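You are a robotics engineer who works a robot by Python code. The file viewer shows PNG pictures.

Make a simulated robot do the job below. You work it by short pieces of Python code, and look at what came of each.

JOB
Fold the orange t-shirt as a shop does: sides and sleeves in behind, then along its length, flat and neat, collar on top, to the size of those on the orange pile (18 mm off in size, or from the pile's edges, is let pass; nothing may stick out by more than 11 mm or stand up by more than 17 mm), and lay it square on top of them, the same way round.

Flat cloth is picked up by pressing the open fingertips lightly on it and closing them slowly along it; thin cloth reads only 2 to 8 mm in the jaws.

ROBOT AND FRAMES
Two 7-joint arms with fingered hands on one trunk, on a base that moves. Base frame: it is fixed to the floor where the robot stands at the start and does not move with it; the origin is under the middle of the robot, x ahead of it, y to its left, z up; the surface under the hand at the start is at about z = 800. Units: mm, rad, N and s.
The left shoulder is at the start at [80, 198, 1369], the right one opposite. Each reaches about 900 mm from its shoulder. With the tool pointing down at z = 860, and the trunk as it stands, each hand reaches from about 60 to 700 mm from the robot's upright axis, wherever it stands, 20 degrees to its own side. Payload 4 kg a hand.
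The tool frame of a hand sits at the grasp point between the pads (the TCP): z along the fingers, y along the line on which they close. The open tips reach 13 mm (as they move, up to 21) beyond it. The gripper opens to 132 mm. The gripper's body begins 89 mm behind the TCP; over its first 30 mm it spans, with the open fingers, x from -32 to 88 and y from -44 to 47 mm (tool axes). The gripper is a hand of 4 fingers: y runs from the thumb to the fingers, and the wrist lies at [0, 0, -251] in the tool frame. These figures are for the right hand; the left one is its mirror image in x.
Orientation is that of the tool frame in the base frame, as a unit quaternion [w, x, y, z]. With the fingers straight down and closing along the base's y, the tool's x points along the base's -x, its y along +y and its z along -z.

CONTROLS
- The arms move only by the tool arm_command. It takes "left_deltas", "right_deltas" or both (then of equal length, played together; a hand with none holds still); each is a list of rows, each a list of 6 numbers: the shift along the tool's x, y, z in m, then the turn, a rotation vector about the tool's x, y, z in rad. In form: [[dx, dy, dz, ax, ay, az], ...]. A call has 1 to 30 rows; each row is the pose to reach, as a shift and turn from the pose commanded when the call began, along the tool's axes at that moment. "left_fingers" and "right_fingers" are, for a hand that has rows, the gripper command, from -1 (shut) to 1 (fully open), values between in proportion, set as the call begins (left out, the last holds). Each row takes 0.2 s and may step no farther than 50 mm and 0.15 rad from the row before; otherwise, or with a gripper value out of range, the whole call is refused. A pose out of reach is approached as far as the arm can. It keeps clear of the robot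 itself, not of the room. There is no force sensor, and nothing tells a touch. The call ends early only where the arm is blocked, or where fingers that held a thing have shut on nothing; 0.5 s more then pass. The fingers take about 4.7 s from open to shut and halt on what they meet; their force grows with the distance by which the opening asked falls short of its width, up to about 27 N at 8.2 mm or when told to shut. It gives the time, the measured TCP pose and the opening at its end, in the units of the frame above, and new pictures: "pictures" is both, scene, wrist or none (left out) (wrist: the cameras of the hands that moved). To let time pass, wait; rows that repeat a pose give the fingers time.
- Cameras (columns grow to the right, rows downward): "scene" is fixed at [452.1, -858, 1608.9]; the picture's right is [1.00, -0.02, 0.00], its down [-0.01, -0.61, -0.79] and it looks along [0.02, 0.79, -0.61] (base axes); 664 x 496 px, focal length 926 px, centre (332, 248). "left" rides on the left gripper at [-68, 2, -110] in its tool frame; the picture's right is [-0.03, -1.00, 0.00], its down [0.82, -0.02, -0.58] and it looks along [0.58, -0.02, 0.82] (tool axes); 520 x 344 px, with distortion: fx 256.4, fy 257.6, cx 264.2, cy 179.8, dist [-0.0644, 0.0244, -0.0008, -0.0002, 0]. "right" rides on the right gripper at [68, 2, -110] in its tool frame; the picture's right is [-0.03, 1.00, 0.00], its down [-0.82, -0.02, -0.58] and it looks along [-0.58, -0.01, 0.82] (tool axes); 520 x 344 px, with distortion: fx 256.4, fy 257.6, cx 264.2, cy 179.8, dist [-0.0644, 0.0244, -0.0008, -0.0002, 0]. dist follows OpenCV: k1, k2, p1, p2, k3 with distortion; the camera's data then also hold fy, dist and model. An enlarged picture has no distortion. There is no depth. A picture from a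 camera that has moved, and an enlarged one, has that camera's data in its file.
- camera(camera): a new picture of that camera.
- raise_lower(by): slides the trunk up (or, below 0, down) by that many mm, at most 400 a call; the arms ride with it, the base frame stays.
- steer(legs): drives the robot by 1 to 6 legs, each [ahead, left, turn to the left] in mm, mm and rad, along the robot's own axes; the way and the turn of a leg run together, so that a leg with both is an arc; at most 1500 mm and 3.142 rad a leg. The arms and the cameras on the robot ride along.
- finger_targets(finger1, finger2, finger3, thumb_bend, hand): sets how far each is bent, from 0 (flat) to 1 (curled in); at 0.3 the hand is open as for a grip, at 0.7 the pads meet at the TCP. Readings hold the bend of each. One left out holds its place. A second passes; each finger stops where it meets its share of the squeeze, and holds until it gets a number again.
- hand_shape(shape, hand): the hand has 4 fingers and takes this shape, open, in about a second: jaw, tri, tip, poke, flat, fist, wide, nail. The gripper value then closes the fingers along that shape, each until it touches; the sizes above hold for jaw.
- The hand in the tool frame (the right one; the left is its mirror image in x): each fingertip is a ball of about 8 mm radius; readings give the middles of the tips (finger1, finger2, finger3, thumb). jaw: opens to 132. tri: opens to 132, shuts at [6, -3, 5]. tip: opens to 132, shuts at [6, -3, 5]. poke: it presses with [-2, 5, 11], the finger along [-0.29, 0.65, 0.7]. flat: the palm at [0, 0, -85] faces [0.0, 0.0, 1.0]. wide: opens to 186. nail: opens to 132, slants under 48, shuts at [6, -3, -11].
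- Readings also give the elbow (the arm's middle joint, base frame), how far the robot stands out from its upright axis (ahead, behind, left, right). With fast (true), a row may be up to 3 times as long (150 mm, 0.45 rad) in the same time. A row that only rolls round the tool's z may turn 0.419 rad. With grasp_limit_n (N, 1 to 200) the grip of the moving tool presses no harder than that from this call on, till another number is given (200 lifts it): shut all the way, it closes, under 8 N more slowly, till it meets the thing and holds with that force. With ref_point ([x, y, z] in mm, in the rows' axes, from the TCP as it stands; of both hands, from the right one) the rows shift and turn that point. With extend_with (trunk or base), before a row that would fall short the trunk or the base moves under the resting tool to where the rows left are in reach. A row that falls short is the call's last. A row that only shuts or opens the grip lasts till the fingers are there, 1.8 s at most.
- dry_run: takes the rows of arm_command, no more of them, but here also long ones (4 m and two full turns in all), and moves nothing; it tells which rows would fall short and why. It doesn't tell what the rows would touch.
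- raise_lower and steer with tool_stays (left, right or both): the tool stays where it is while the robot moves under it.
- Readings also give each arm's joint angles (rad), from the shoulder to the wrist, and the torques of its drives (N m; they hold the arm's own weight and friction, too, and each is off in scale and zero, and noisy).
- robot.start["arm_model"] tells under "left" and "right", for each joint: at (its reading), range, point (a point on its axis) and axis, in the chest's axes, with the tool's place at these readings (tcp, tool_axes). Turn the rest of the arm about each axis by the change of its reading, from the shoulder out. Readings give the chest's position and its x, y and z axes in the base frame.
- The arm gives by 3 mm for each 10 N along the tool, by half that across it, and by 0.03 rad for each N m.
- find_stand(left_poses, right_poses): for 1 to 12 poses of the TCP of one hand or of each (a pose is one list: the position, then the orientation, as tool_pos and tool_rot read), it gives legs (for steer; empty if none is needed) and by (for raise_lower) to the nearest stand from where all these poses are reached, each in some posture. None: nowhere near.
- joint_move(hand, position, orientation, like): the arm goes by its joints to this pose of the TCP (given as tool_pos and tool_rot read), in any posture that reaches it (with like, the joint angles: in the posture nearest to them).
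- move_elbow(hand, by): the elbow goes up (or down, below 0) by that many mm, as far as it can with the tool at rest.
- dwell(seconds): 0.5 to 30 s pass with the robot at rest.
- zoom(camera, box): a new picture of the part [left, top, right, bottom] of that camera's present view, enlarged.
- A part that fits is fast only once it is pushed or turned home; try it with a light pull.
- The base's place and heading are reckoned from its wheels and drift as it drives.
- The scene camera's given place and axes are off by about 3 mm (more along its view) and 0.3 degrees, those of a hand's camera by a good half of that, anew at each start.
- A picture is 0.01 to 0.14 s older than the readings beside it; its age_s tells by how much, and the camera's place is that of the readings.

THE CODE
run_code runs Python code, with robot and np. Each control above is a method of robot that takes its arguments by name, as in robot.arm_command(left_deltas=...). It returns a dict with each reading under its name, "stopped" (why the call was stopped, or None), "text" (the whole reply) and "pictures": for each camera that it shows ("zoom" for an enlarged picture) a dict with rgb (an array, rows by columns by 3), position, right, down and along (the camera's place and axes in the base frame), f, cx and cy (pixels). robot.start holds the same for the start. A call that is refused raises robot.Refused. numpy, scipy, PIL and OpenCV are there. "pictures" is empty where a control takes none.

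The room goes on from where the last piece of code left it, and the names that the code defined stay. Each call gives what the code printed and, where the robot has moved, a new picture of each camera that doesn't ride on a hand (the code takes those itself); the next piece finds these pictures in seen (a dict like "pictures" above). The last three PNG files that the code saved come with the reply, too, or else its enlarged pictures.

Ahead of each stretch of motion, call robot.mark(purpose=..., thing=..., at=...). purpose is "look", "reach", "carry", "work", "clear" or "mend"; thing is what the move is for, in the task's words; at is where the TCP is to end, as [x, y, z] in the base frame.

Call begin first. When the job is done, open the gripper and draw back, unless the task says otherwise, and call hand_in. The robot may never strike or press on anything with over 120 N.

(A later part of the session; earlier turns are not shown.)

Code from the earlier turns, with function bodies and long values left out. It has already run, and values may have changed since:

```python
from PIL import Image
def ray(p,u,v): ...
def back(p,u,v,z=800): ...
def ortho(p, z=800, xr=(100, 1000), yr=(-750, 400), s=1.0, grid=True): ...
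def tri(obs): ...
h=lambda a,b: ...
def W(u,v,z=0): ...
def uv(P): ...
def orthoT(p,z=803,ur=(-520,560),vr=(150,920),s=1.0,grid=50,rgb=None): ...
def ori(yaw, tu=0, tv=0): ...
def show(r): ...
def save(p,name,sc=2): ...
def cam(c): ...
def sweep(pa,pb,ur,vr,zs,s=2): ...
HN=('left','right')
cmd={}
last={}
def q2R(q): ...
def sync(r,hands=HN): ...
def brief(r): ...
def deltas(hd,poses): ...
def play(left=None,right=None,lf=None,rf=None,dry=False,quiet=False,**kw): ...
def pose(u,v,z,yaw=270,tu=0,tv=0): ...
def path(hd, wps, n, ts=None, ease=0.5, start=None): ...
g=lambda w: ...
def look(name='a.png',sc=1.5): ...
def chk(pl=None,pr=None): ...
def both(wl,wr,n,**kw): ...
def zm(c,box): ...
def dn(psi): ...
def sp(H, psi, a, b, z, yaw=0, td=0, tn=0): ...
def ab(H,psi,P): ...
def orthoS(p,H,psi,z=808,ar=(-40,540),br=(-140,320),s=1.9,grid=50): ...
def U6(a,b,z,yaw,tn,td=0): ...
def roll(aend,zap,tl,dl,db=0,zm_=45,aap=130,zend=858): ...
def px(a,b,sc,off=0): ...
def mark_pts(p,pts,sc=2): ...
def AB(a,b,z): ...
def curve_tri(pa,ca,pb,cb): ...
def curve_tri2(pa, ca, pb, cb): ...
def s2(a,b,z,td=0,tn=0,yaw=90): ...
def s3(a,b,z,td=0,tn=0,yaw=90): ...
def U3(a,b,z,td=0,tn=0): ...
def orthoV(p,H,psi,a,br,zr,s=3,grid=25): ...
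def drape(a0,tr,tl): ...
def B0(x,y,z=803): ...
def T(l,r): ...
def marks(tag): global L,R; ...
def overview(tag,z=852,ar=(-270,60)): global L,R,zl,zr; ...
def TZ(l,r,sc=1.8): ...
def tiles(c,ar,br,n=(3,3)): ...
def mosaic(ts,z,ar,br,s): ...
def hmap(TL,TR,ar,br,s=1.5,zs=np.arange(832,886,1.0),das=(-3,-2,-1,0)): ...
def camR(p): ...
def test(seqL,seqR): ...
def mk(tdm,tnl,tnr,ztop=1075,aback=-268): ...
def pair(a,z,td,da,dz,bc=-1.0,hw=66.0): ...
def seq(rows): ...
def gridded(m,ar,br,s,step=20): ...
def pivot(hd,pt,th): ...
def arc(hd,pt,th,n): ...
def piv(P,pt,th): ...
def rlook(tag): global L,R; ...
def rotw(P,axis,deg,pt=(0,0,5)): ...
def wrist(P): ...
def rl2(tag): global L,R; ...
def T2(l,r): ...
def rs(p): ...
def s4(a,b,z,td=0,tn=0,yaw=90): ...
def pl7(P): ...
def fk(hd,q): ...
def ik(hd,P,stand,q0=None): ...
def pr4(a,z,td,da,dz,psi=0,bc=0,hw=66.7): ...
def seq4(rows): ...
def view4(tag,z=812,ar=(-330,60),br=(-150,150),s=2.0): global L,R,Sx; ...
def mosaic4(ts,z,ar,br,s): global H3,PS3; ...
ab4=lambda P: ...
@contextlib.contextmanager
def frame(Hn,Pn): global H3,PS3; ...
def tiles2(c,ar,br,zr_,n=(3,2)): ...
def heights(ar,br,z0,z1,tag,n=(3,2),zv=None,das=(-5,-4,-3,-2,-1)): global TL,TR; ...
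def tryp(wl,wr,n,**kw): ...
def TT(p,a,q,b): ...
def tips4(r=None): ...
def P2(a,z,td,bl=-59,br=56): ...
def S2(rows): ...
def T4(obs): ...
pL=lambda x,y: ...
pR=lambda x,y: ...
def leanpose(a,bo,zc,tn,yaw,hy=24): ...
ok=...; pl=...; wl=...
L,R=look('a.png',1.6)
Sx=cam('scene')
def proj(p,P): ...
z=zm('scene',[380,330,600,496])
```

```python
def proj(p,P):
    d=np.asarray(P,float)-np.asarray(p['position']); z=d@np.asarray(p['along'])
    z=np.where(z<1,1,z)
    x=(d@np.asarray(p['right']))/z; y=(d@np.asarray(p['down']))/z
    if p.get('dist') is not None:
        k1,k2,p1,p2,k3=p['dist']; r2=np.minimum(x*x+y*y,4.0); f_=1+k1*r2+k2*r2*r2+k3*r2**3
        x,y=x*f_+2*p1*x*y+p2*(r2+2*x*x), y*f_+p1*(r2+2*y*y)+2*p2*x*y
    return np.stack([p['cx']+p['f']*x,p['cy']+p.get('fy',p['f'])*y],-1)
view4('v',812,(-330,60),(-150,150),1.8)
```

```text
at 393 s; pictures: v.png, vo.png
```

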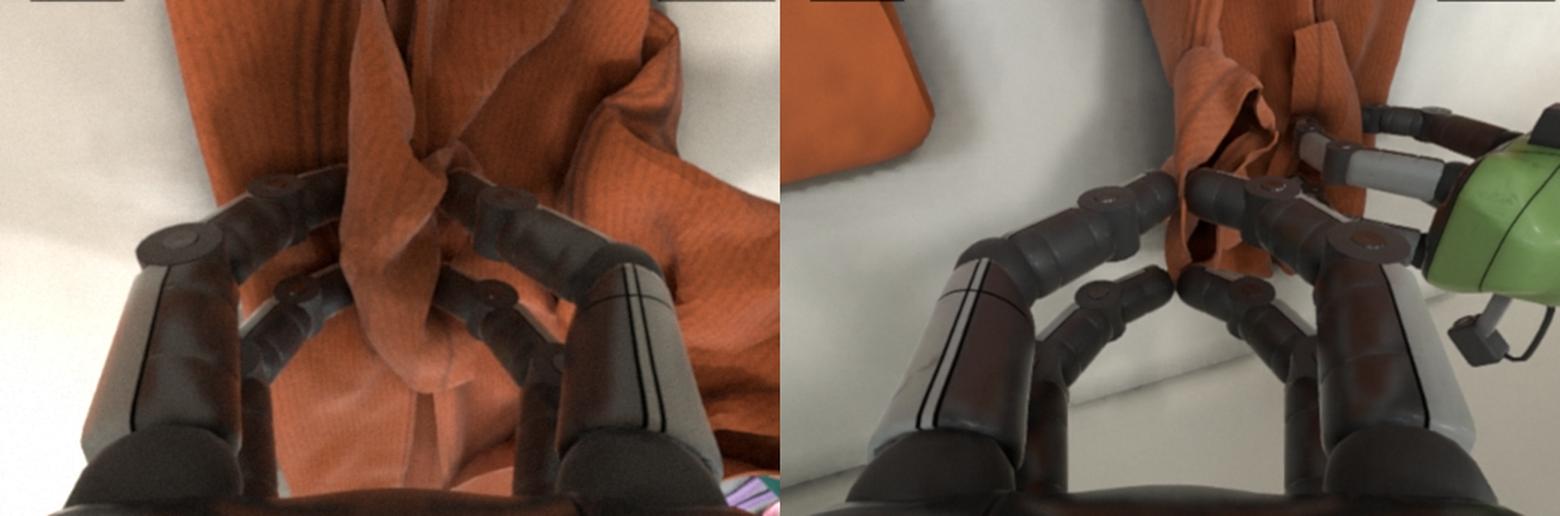

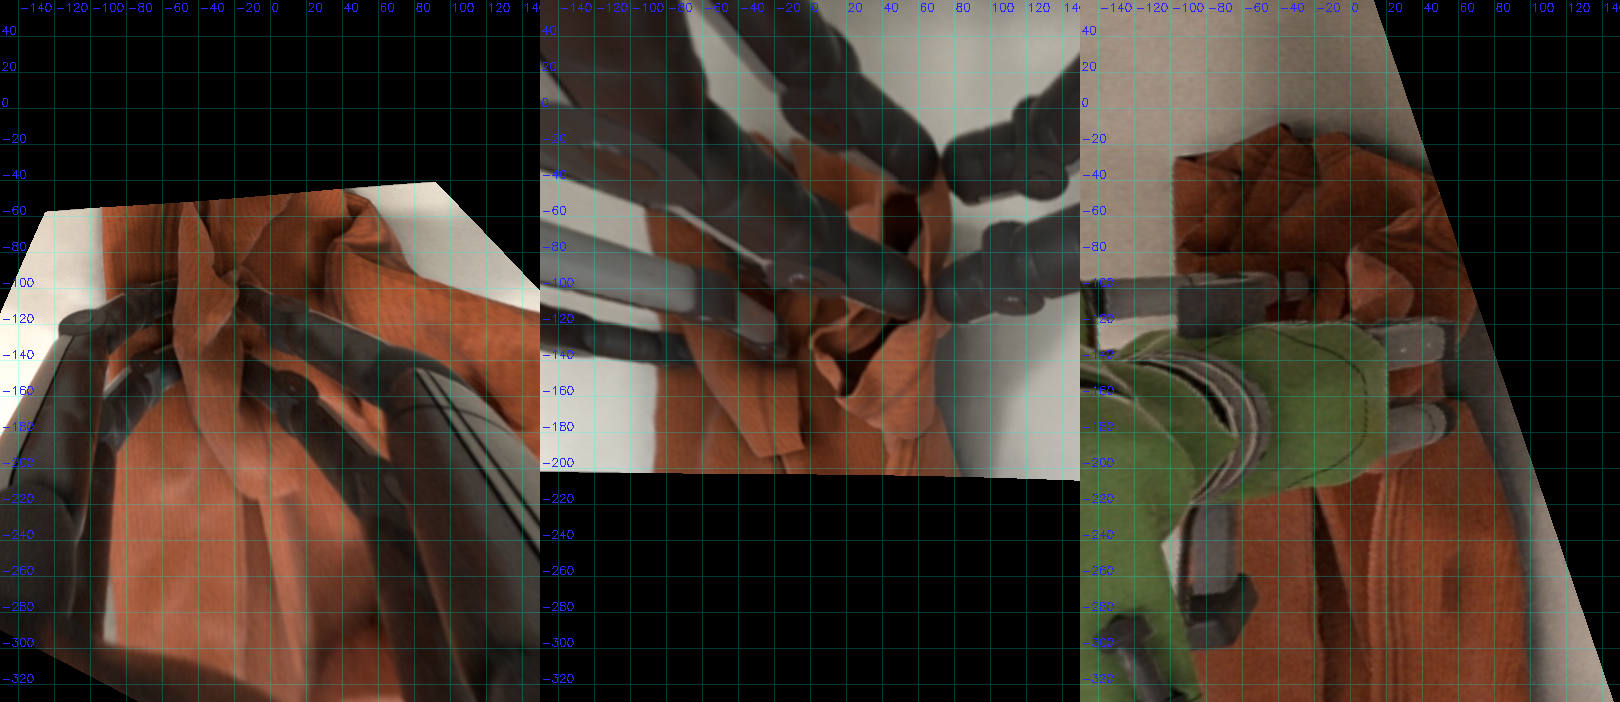

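```python
for hd in HN: print(hd, ab4(cmd[hd][0]).round(1), ab4(last[hd+'_tool_pos']).round(1))
robot.mark(purpose='mend',thing='orange t-shirt: pull the ridge out of the body',at=s4(-132,172,888)[0].round().tolist())
pl=(cmd['left'][0]+np.array([0,0,-1.5]),cmd['left'][1])
r=both([pl],[s4(-134,135,910,0,20,yaw=0),s4(-132,172,888,0,20,yaw=0)],8)
tips4(); view4('v',812,(-330,60),(-150,200),1.5)
```

```text
left [-120.   -35.   821.9] [-120.1  -35.7  822.2]
right [-136.  106.  920.] [-135.6  105.3  920.3]
t 395.0 stopped None chest [75.7, 17.5, 1389.8]
left uvz [ 80.3 634.9 821. ] err [ 0.3 -0.1  0.6] rot [-0.003  0.005 -0.   ] w 24.6 tips [[-17.6, 18.7, 4.1], [17.8, 17.3, 4.7], [18.2, -17.2, 5.5], [-18.4, -21.9, 5.2]] 
   q [-0.185, 0.405, 0.241, 0.855, 2.857, 1.744, -1.887] tq [0.48, 14.32, 11.23, 5.98, 0.13, 0.14, -0.05]
right uvz [-126.1  624.   888.6] err [0.9 1.  0.6] rot [-0.001 -0.004  0.002] w 0.8 tips [[17.9, 11.0, 3.1], [-17.8, 8.0, 2.6], [-17.2, -7.6, 3.0], [17.9, -4.9, 2.9]] 
   q [0.108, 0.239, 0.476, 0.983, 2.745, 2.145, 0.759] tq [0.34, 14.12, 12.82, 7.35, 0.17, 0.14, -0.04]
left [[-103.4, -53.2, 812.1], [-138.7, -49.9, 812.2], [-137.4, -16.4, 820.2], [-100.6, -13.8, 821.4]]
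right [[-149.0, 159.7, 889.4], [-113.3, 162.7, 888.9], [-113.8, 177.2, 883.2], [-148.9, 174.8, 884.2]]
at 396 s; pictures: scene, v.png, vo.png
```

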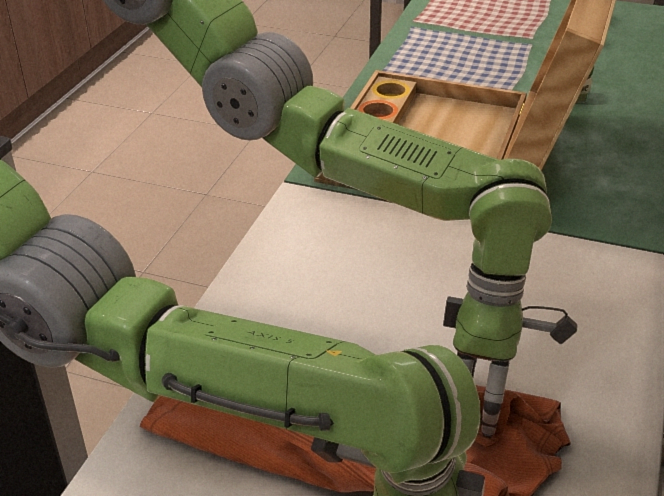

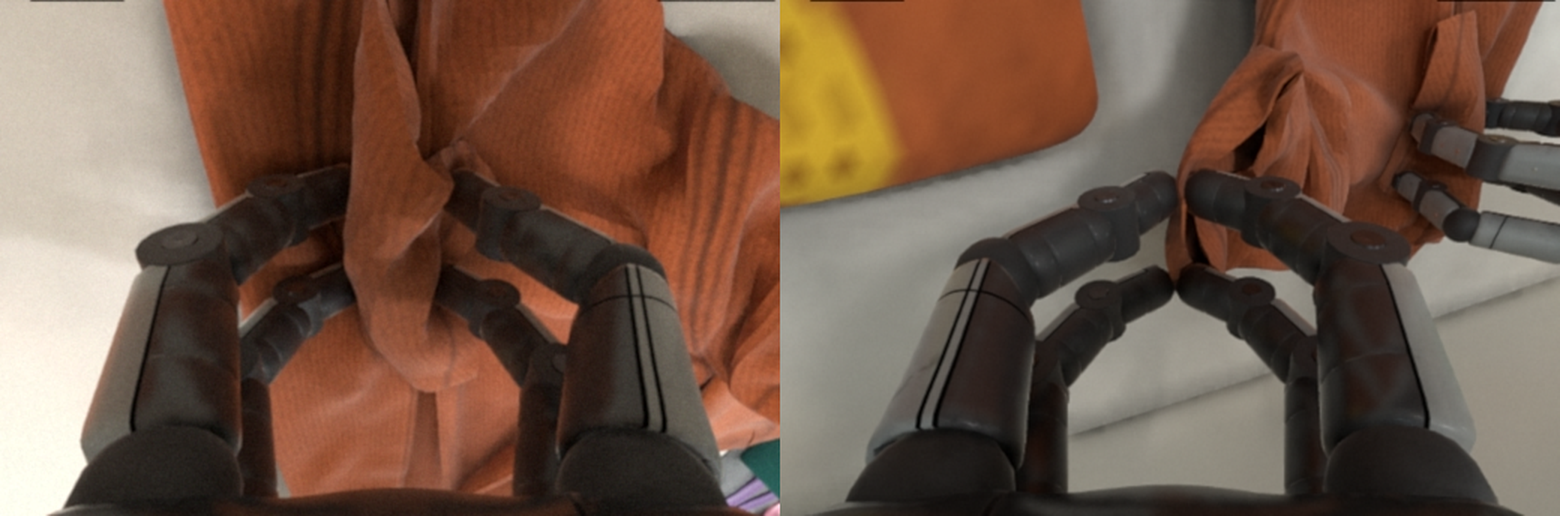

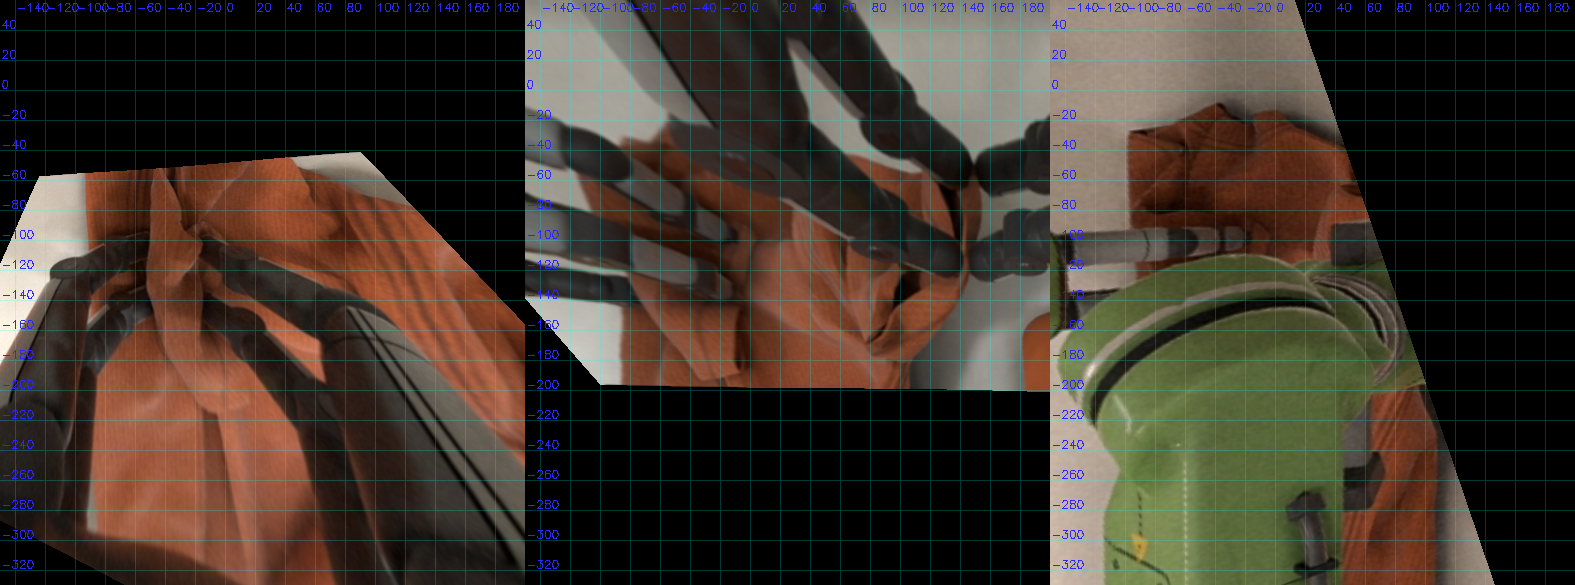

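```python
z1=zm('right',[270,0,520,200]); save(z1,'z1.png',2)
z2=zm('left',[200,0,520,260]); save(z2,'z2.png',2)
print({k:v for k,v in last.items() if 'bend' in k or 'finger' in k})
```

```text
{'left_bend': [0.64, 0.65, 0.64, 0.62], 'left_fingertips': [[-17.6, 18.7, 4.1], [17.8, 17.3, 4.7], [18.2, -17.2, 5.5], [-18.4, -21.9, 5.2]], 'right_bend': [0.69, 0.71, 0.71, 0.71], 'right_fingertips': [[17.9, 11.0, 3.1], [-17.8, 8.0, 2.6], [-17.2, -7.6, 3.0], [17.9, -4.9, 2.9]]}
at 399 s; pictures: z1.png, z2.png
```

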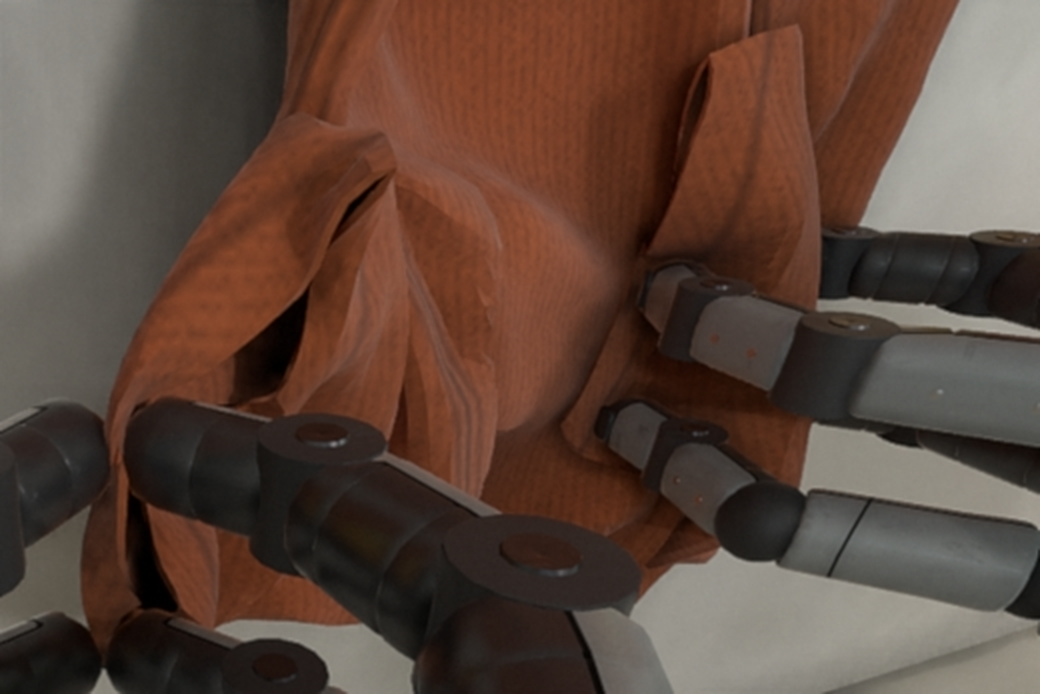

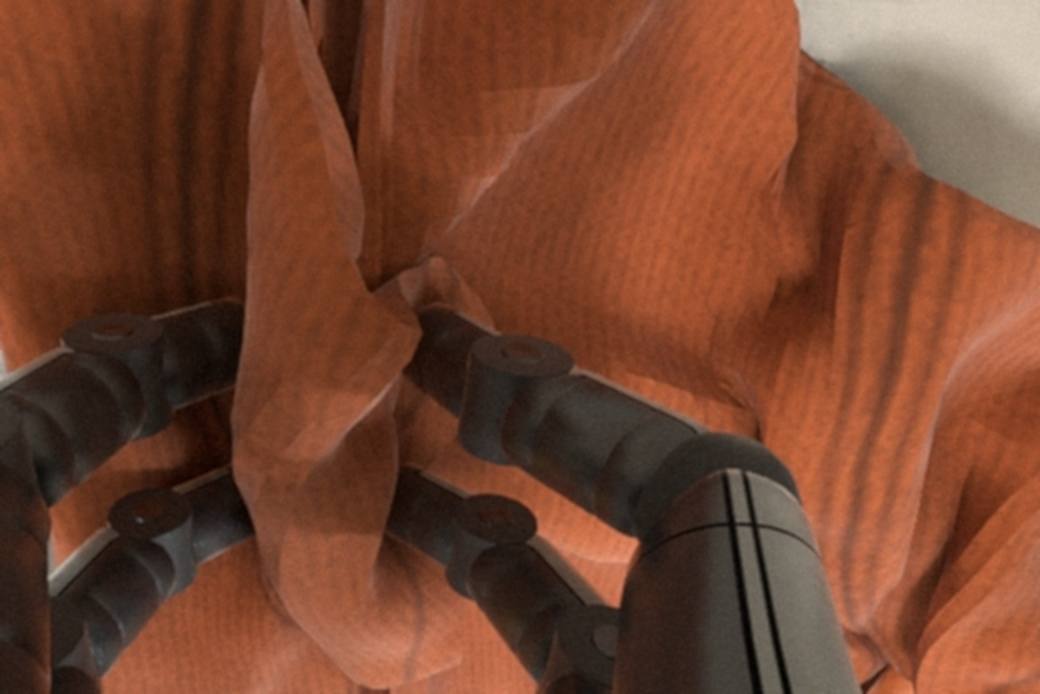

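```python
robot.mark(purpose='mend',thing='orange t-shirt: pull the ridge out of the body',at=s4(-128,202,876)[0].round().tolist())
r=both(None,[s4(-128,202,876,0,20,yaw=0)],4)
r=robot.finger_targets(finger3=0.45,thumb_bend=0.45,hand='left'); last.update(r); brief(r); print(r['left_bend'])
tips4(); view4('v',812,(-330,60),(-150,200),1.5)
```

```text
t 400.3 stopped None chest [75.7, 17.3, 1389.8]
left uvz [ 80.3 634.8 820.9] err [ 0.3 -0.2  0.5] rot [-0.003  0.005 -0.   ] w 24.6 tips [[-17.6, 18.7, 4.1], [17.8, 17.3, 4.7], [18.2, -17.2, 5.5], [-18.4, -21.9, 5.2]] 
   q [-0.185, 0.405, 0.241, 0.855, 2.857, 1.744, -1.887] tq [0.41, 14.16, 11.32, 6.18, 0.14, 0.15, -0.06]
right uvz [-157.   627.7  875.9] err [ 0.   0.7 -0.1] rot [ 0.001 -0.005  0.005] w 0.8 tips [[17.9, 11.0, 3.1], [-17.8, 8.0, 2.6], [-17.2, -7.6, 3.0], [17.9, -4.9, 2.9]] 
   q [0.169, 0.286, 0.435, 0.927, 2.765, 2.103, 0.709] tq [0.03, 14.6, 12.8, 7.49, 0.18, 0.22, 0.04]
t 401.7 stopped None chest [75.7, 17.5, 1389.8]
left uvz [ 80.4 634.8 821. ] err [ 0.4 -0.2  0.6] rot [-0.003  0.005 -0.   ] w 51.5 tips [[-17.6, 18.7, 4.1], [17.8, 17.3, 4.7], [17.1, -37.8, 7.0], [-17.3, -48.7, 5.3]] 
   q [-0.185, 0.405, 0.241, 0.855, 2.857, 1.744, -1.887] tq [0.45, 14.44, 11.28, 5.91, 0.24, 0.14, -0.04]
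right uvz [-156.6  627.5  876. ] err [0.4 0.5 0. ] rot [-0.001 -0.004  0.002] w 0.8 tips [[17.9, 11.0, 3.1], [-17.8, 8.0, 2.6], [-17.2, -7.6, 3.0], [17.9, -4.9, 2.9]] 
   q [0.168, 0.286, 0.436, 0.929, 2.765, 2.103, 0.71] tq [-0.07, 15.18, 12.55, 7.3, 0.29, 0.16, 0.02]
[0.64, 0.65, 0.51, 0.46]
left [[-103.6, -53.3, 812.1], [-138.8, -50.0, 812.2], [-135.3, 3.8, 824.0], [-100.4, 12.2, 828.1]]
right [[-145.4, 190.3, 876.8], [-109.7, 193.2, 876.3], [-110.3, 207.7, 870.6], [-145.4, 205.3, 871.6]]
at 402 s; pictures: scene, v.png, vo.png
```

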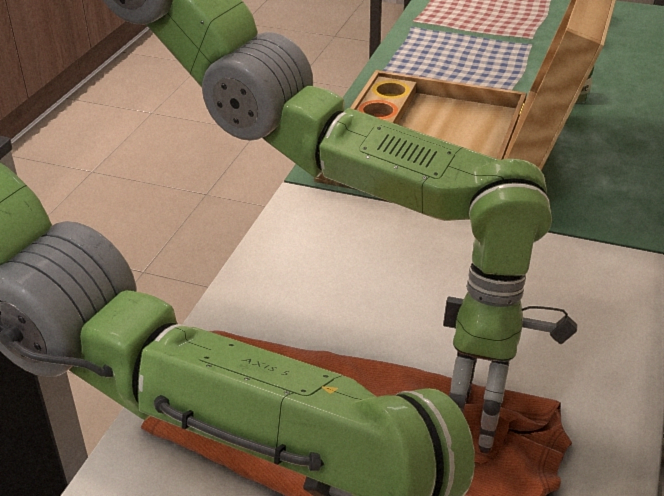

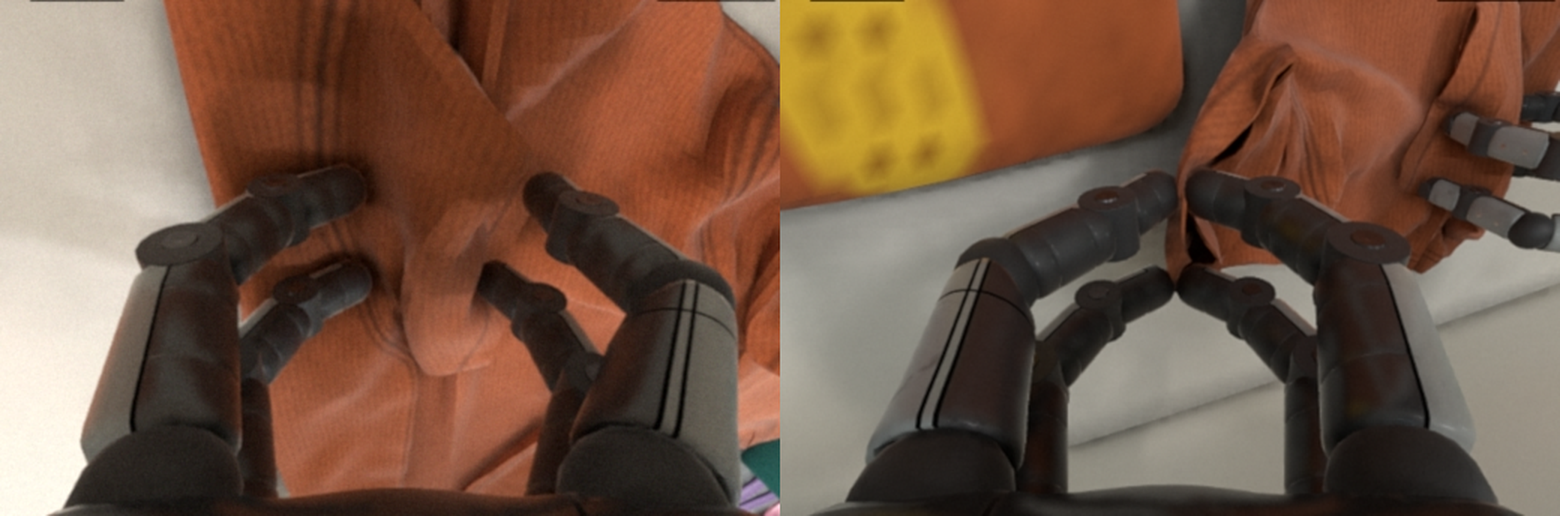

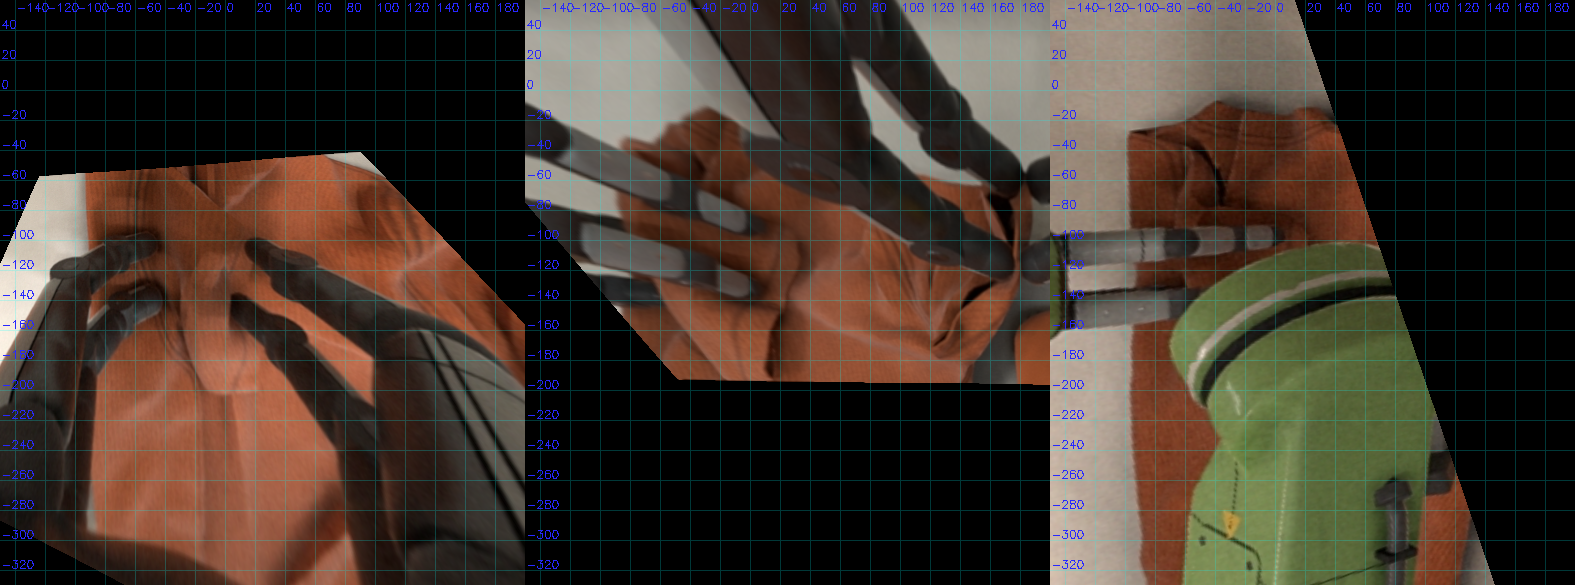

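```python
r=robot.finger_targets(finger3=0.33,thumb_bend=0.33,hand='left'); last.update(r); print(r['left_bend'])
tips4(); L,R=look('a.png',1.6)
z1=zm('right',[250,0,520,200]); save(z1,'z1.png',2)
z2=zm('scene',[400,340,620,496]); save(z2,'z2.png',1.6)
```

```text
[0.64, 0.65, 0.37, 0.45]
left [[-103.5, -53.3, 812.1], [-138.8, -50.0, 812.2], [-134.6, 27.7, 832.1], [-98.8, 26.9, 831.7]]
right [[-145.4, 190.3, 876.8], [-109.7, 193.2, 876.3], [-110.3, 207.7, 870.6], [-145.4, 205.3, 871.6]]
at 403 s; pictures: scene, a.png, z1.png, z2.png
```

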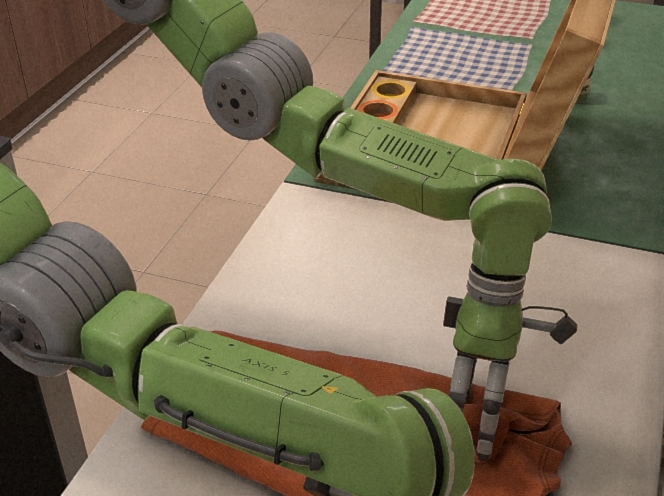

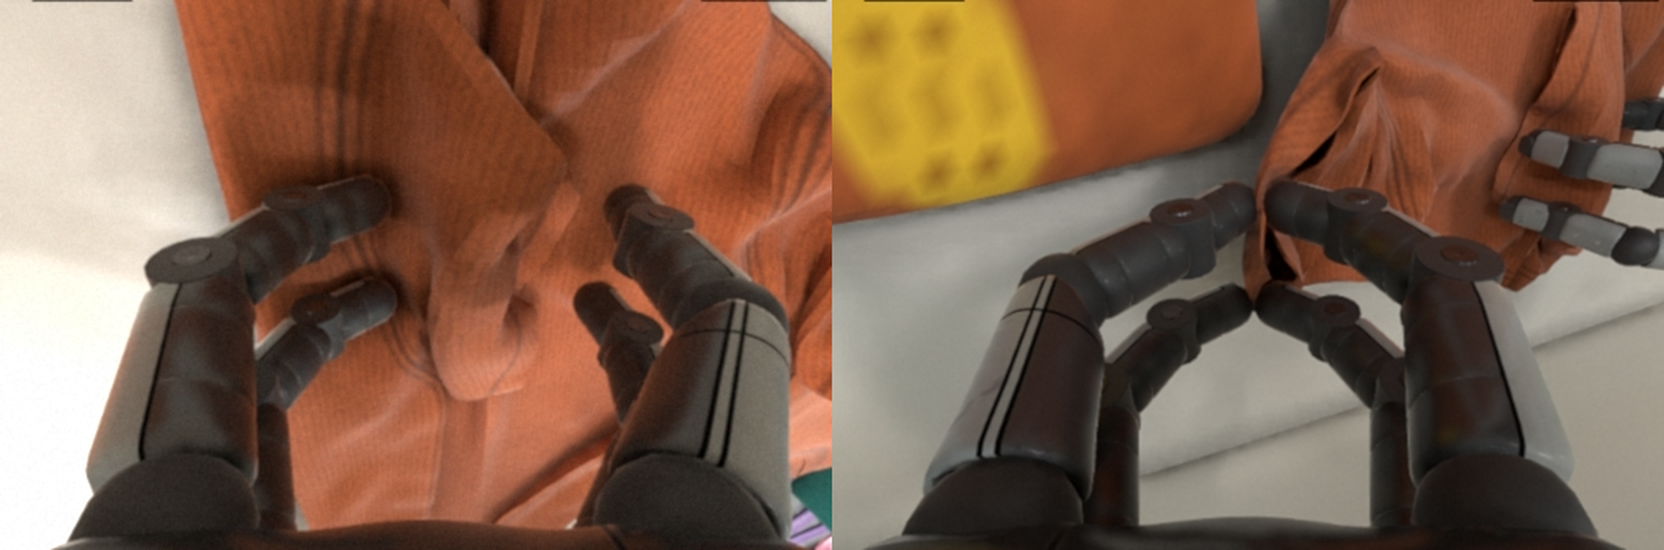

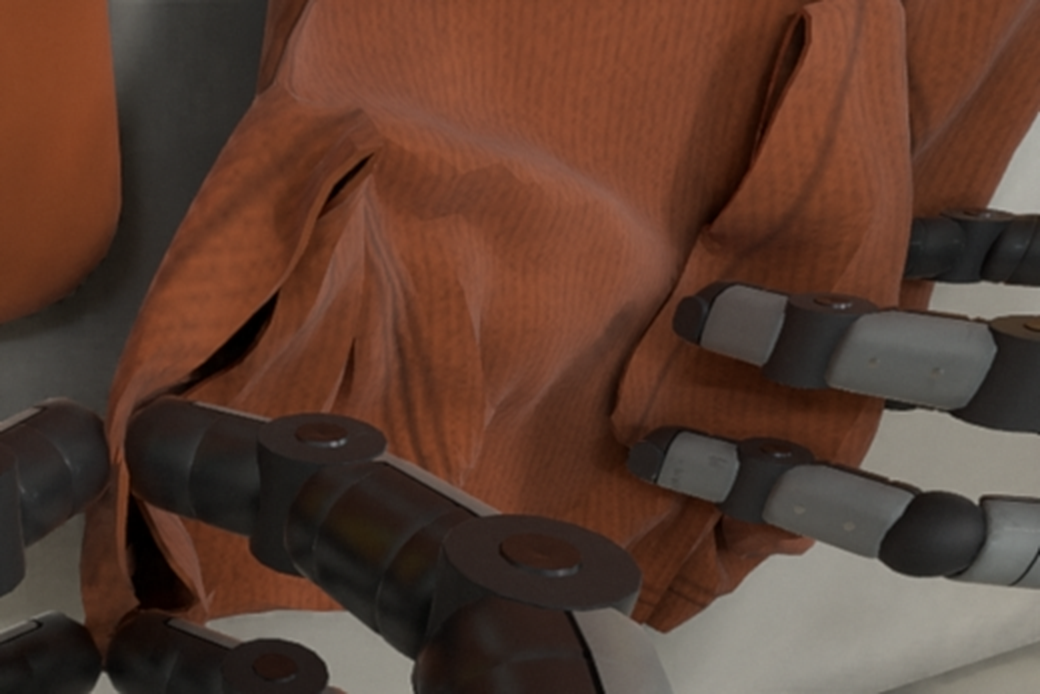

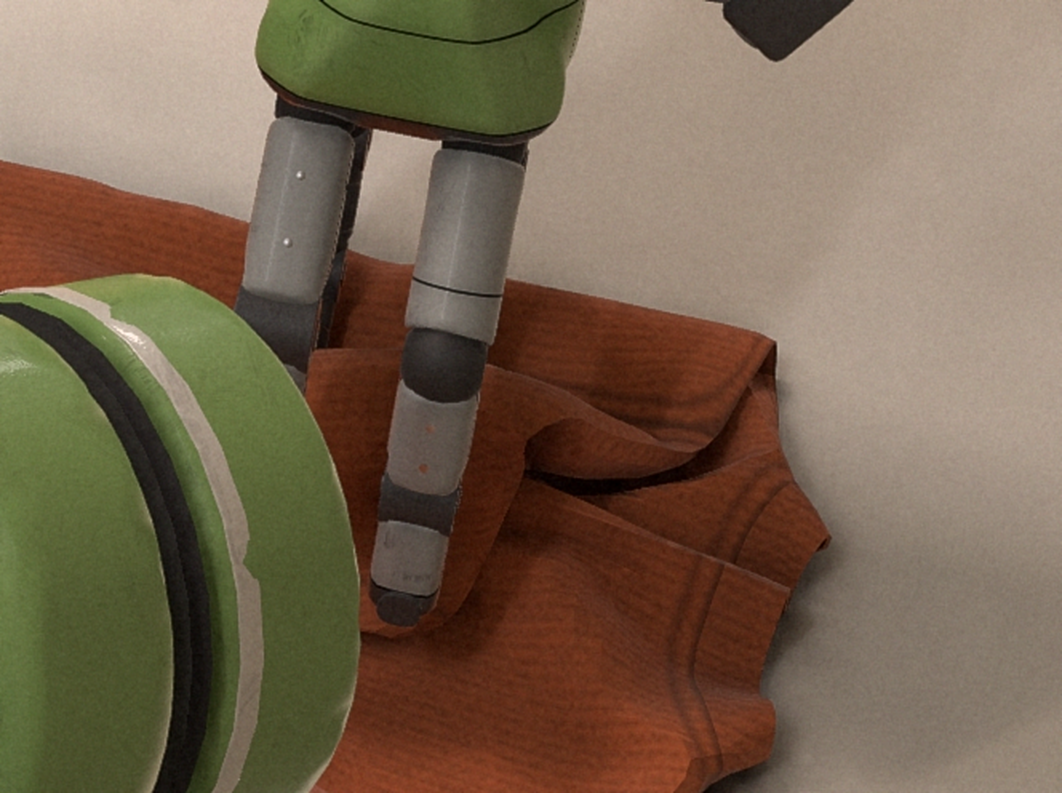

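```python
robot.mark(purpose='mend',thing='orange t-shirt: pull the neck pleat out',at=s4(-138,220,874)[0].round().tolist())
pl=(cmd['left'][0]+np.array([0,0,-0.6]),cmd['left'][1])
r=both([pl],[s4(-138,220,874,0,20,yaw=0)],4)
tips4(); L,R=look('a.png',1.6)
z1=zm('right',[250,0,520,200]); save(z1,'z1.png',2)
z2=zm('scene',[400,340,620,496]); save(z2,'z2.png',1.6)
```

```text
t 404.1 stopped None chest [75.5, 17.4, 1389.8]
left uvz [ 80.5 634.7 820.7] err [ 0.6 -0.3  0.9] rot [-0.003  0.005 -0.   ] w 77.7 tips [[-17.6, 18.7, 4.1], [17.8, 17.3, 4.7], [18.6, -69.5, 4.9], [-17.4, -75.0, 5.2]] 
   q [-0.185, 0.405, 0.241, 0.853, 2.859, 1.742, -1.887] tq [0.56, 14.11, 10.93, 5.68, 0.2, 0.14, -0.04]
right uvz [-174.7  617.6  874.8] err [0.3 0.6 0.8] rot [-0.001 -0.006  0.002] w 0.8 tips [[17.9, 11.0, 3.1], [-17.8, 8.0, 2.6], [-17.2, -7.6, 3.0], [17.9, -4.9, 2.9]] 
   q [0.208, 0.253, 0.456, 0.946, 2.745, 2.131, 0.656] tq [0.03, 14.71, 12.73, 7.51, 0.27, 0.22, 0.0]
left [[-103.6, -53.5, 811.8], [-138.9, -50.2, 811.9], [-135.3, 33.8, 833.8], [-99.0, 37.3, 834.6]]
right [[-155.3, 208.3, 875.6], [-119.6, 211.3, 875.1], [-120.2, 225.8, 869.4], [-155.3, 223.4, 870.4]]
at 404 s; pictures: scene, a.png, z1.png, z2.png
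```

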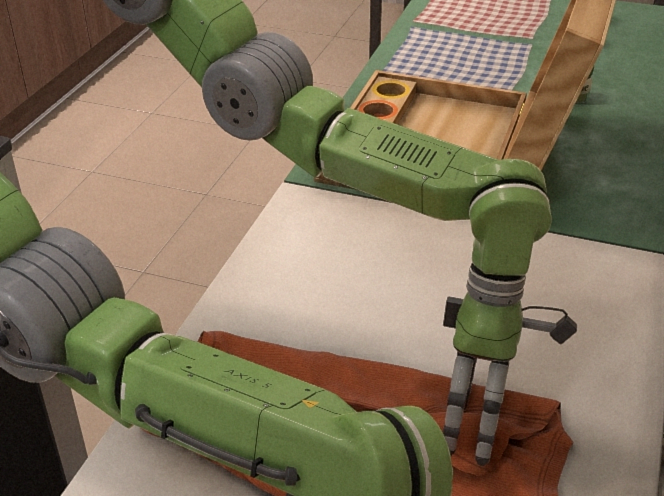

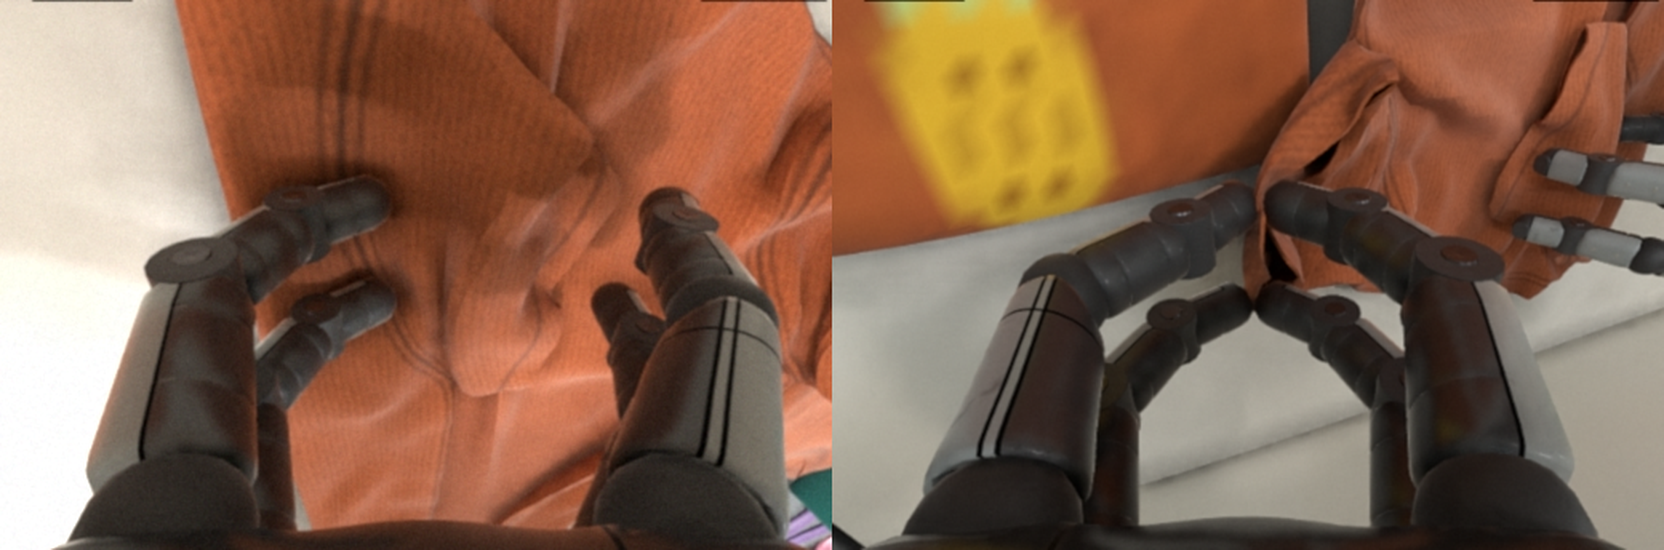

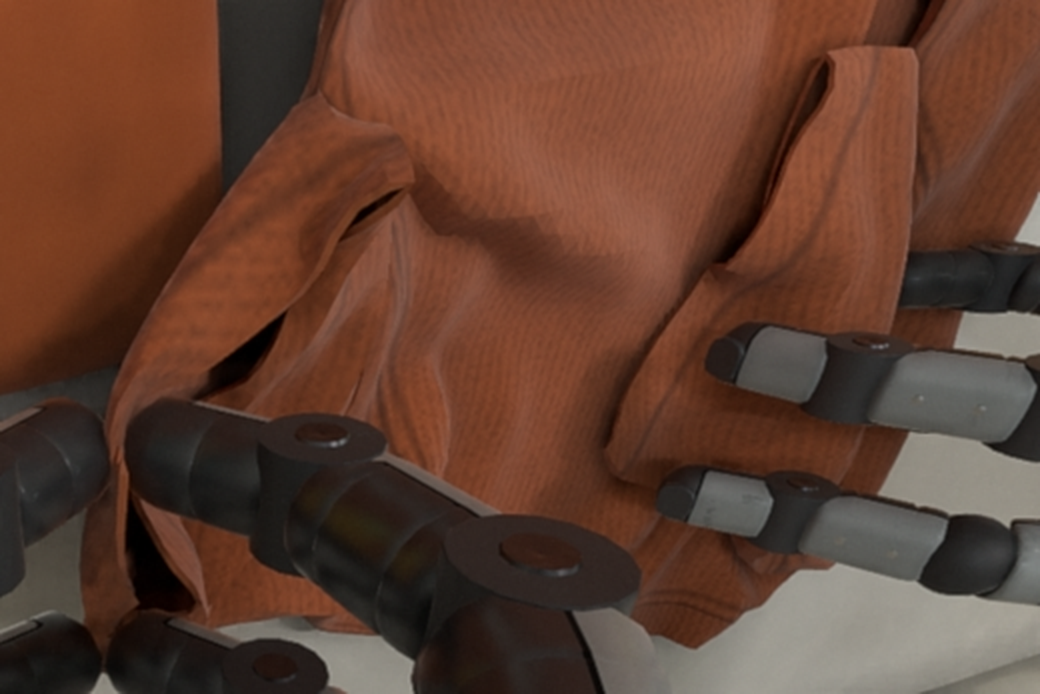

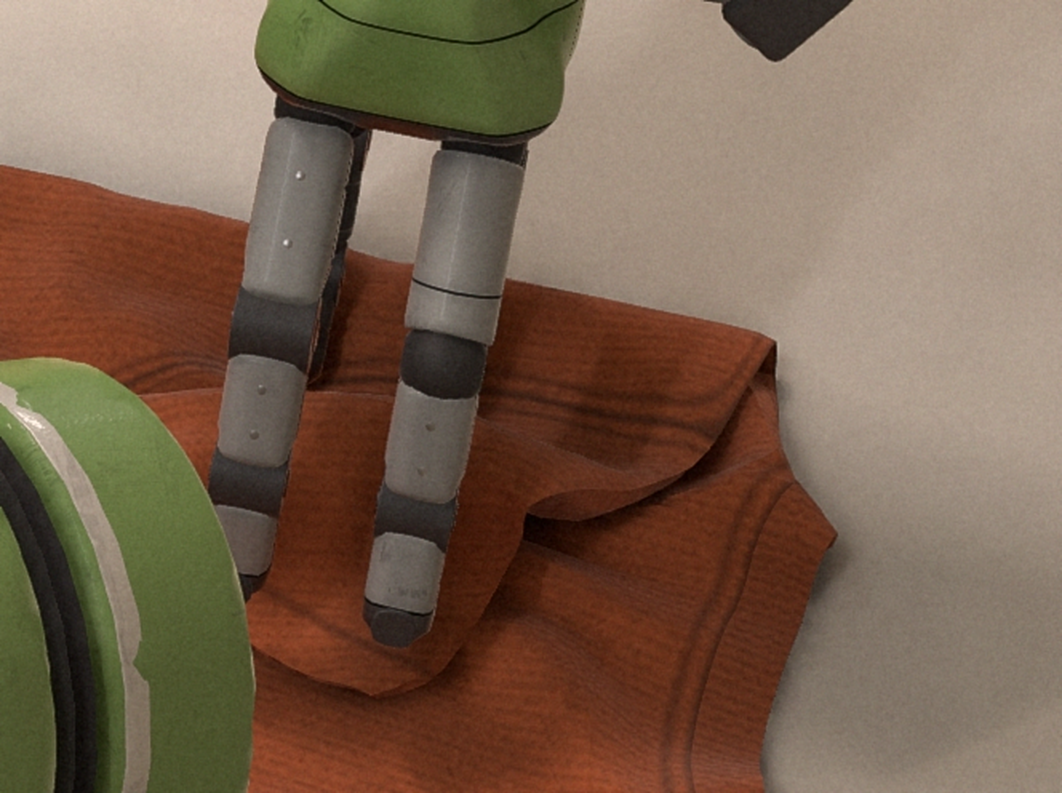

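```python
r=both(None,[s4(-141,231,868,0,20,yaw=0)],3)
tips4(); L,R=look('a.png',1.6)
z1=zm('right',[390,0,520,150]); save(z1,'z1.png',1.5)
z2=zm('left',[200,80,420,280]); save(z2,'z2.png',1.5)
print(z1['rgb'].shape,z2['rgb'].shape)
```

```text
t 405.3 stopped None chest [75.5, 17.4, 1389.8]
left uvz [ 80.5 634.7 820.7] err [ 0.6 -0.3  0.9] rot [-0.003  0.007 -0.   ] w 77.7 tips [[-17.6, 18.7, 4.1], [17.8, 17.3, 4.7], [18.6, -69.5, 4.9], [-17.4, -75.0, 5.2]] 
   q [-0.185, 0.405, 0.241, 0.855, 2.859, 1.742, -1.887] tq [0.25, 14.28, 10.93, 5.72, 0.21, 0.17, -0.01]
right uvz [-186.3  614.5  868.6] err [-0.3  0.5  0.6] rot [-0.001 -0.004  0.002] w 0.8 tips [[17.9, 11.0, 3.1], [-17.8, 8.0, 2.6], [-17.2, -7.6, 3.0], [17.9, -4.9, 2.9]] 
   q [0.232, 0.258, 0.445, 0.935, 2.751, 2.119, 0.635] tq [-0.06, 15.0, 12.33, 7.0, 0.26, 0.12, -0.02]
left [[-103.6, -53.5, 811.8], [-138.9, -50.2, 812.0], [-135.3, 33.8, 833.7], [-99.0, 37.4, 834.4]]
right [[-158.5, 219.9, 869.4], [-122.8, 222.8, 868.9], [-123.3, 237.4, 863.2], [-158.4, 234.9, 864.2]]
(347, 520, 3) (347, 520, 3)
at 406 s; pictures: scene, a.png, z1.png, z2.png
```

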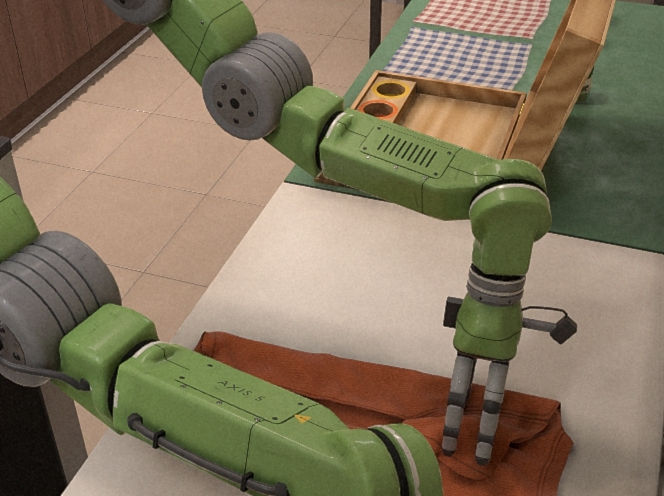

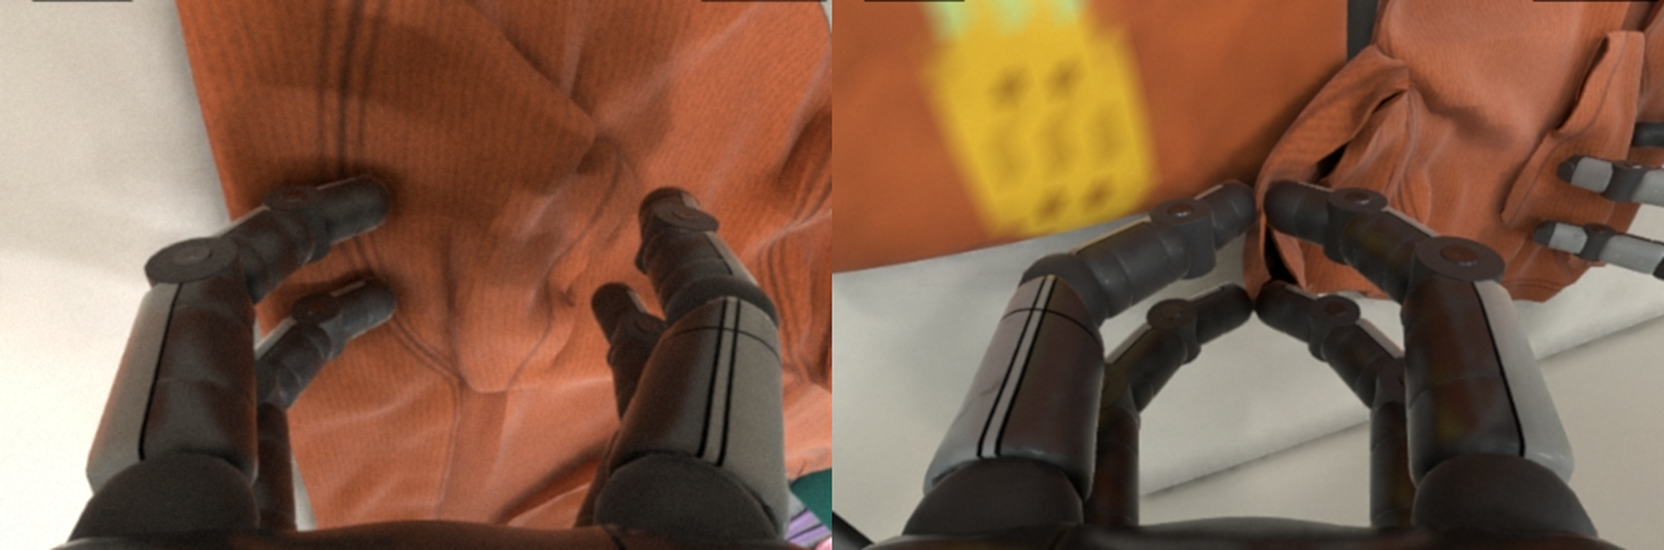

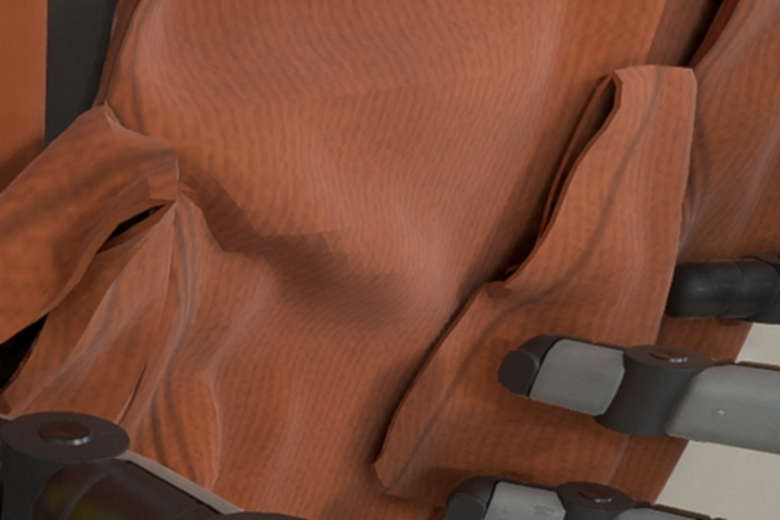

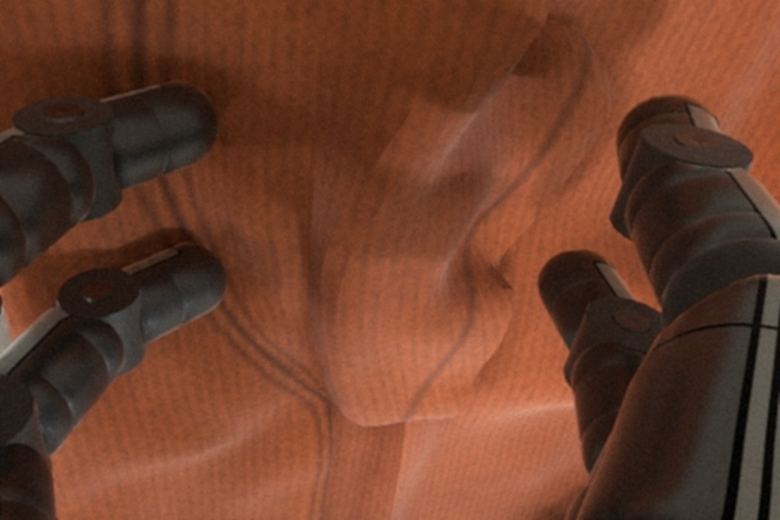

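```python
z3=zm('scene',[390,380,540,490]); save(z3,'z3.png',1.5)
def q(p,x,y,sc=1.5): return (p,px(x,y,sc))
print('cuff low corner',T4([q(z1,616,68),q(z2,455,415)]))
print('crest end',T4([q(z1,694,68),q(z2,355,425)]))
print('cuff kink',T4([q(z1,505,282),q(z2,510,288)]))
print('seam end',T4([q(z1,662,66),q(z2,405,422)]))
print('top corner',T4([q(z1,378,470),q(z2,560,15)]))
```

```text
cuff low corner (array([-194.6,   27.8,  815.3]), array([0.9, 0.9]))
crest end (array([-193.7,   -3. ,  813.3]), array([1.4, 1.4]))
cuff kink (array([-149.1,   32.9,  813.3]), array([1.4, 1.4]))
seam end (array([-194.4,   11.9,  814.9]), array([1., 1.]))
top corner (array([-87.3,  33.9, 797. ]), array([1.1, 1.1]))
at 406 s; pictures: z3.png
```

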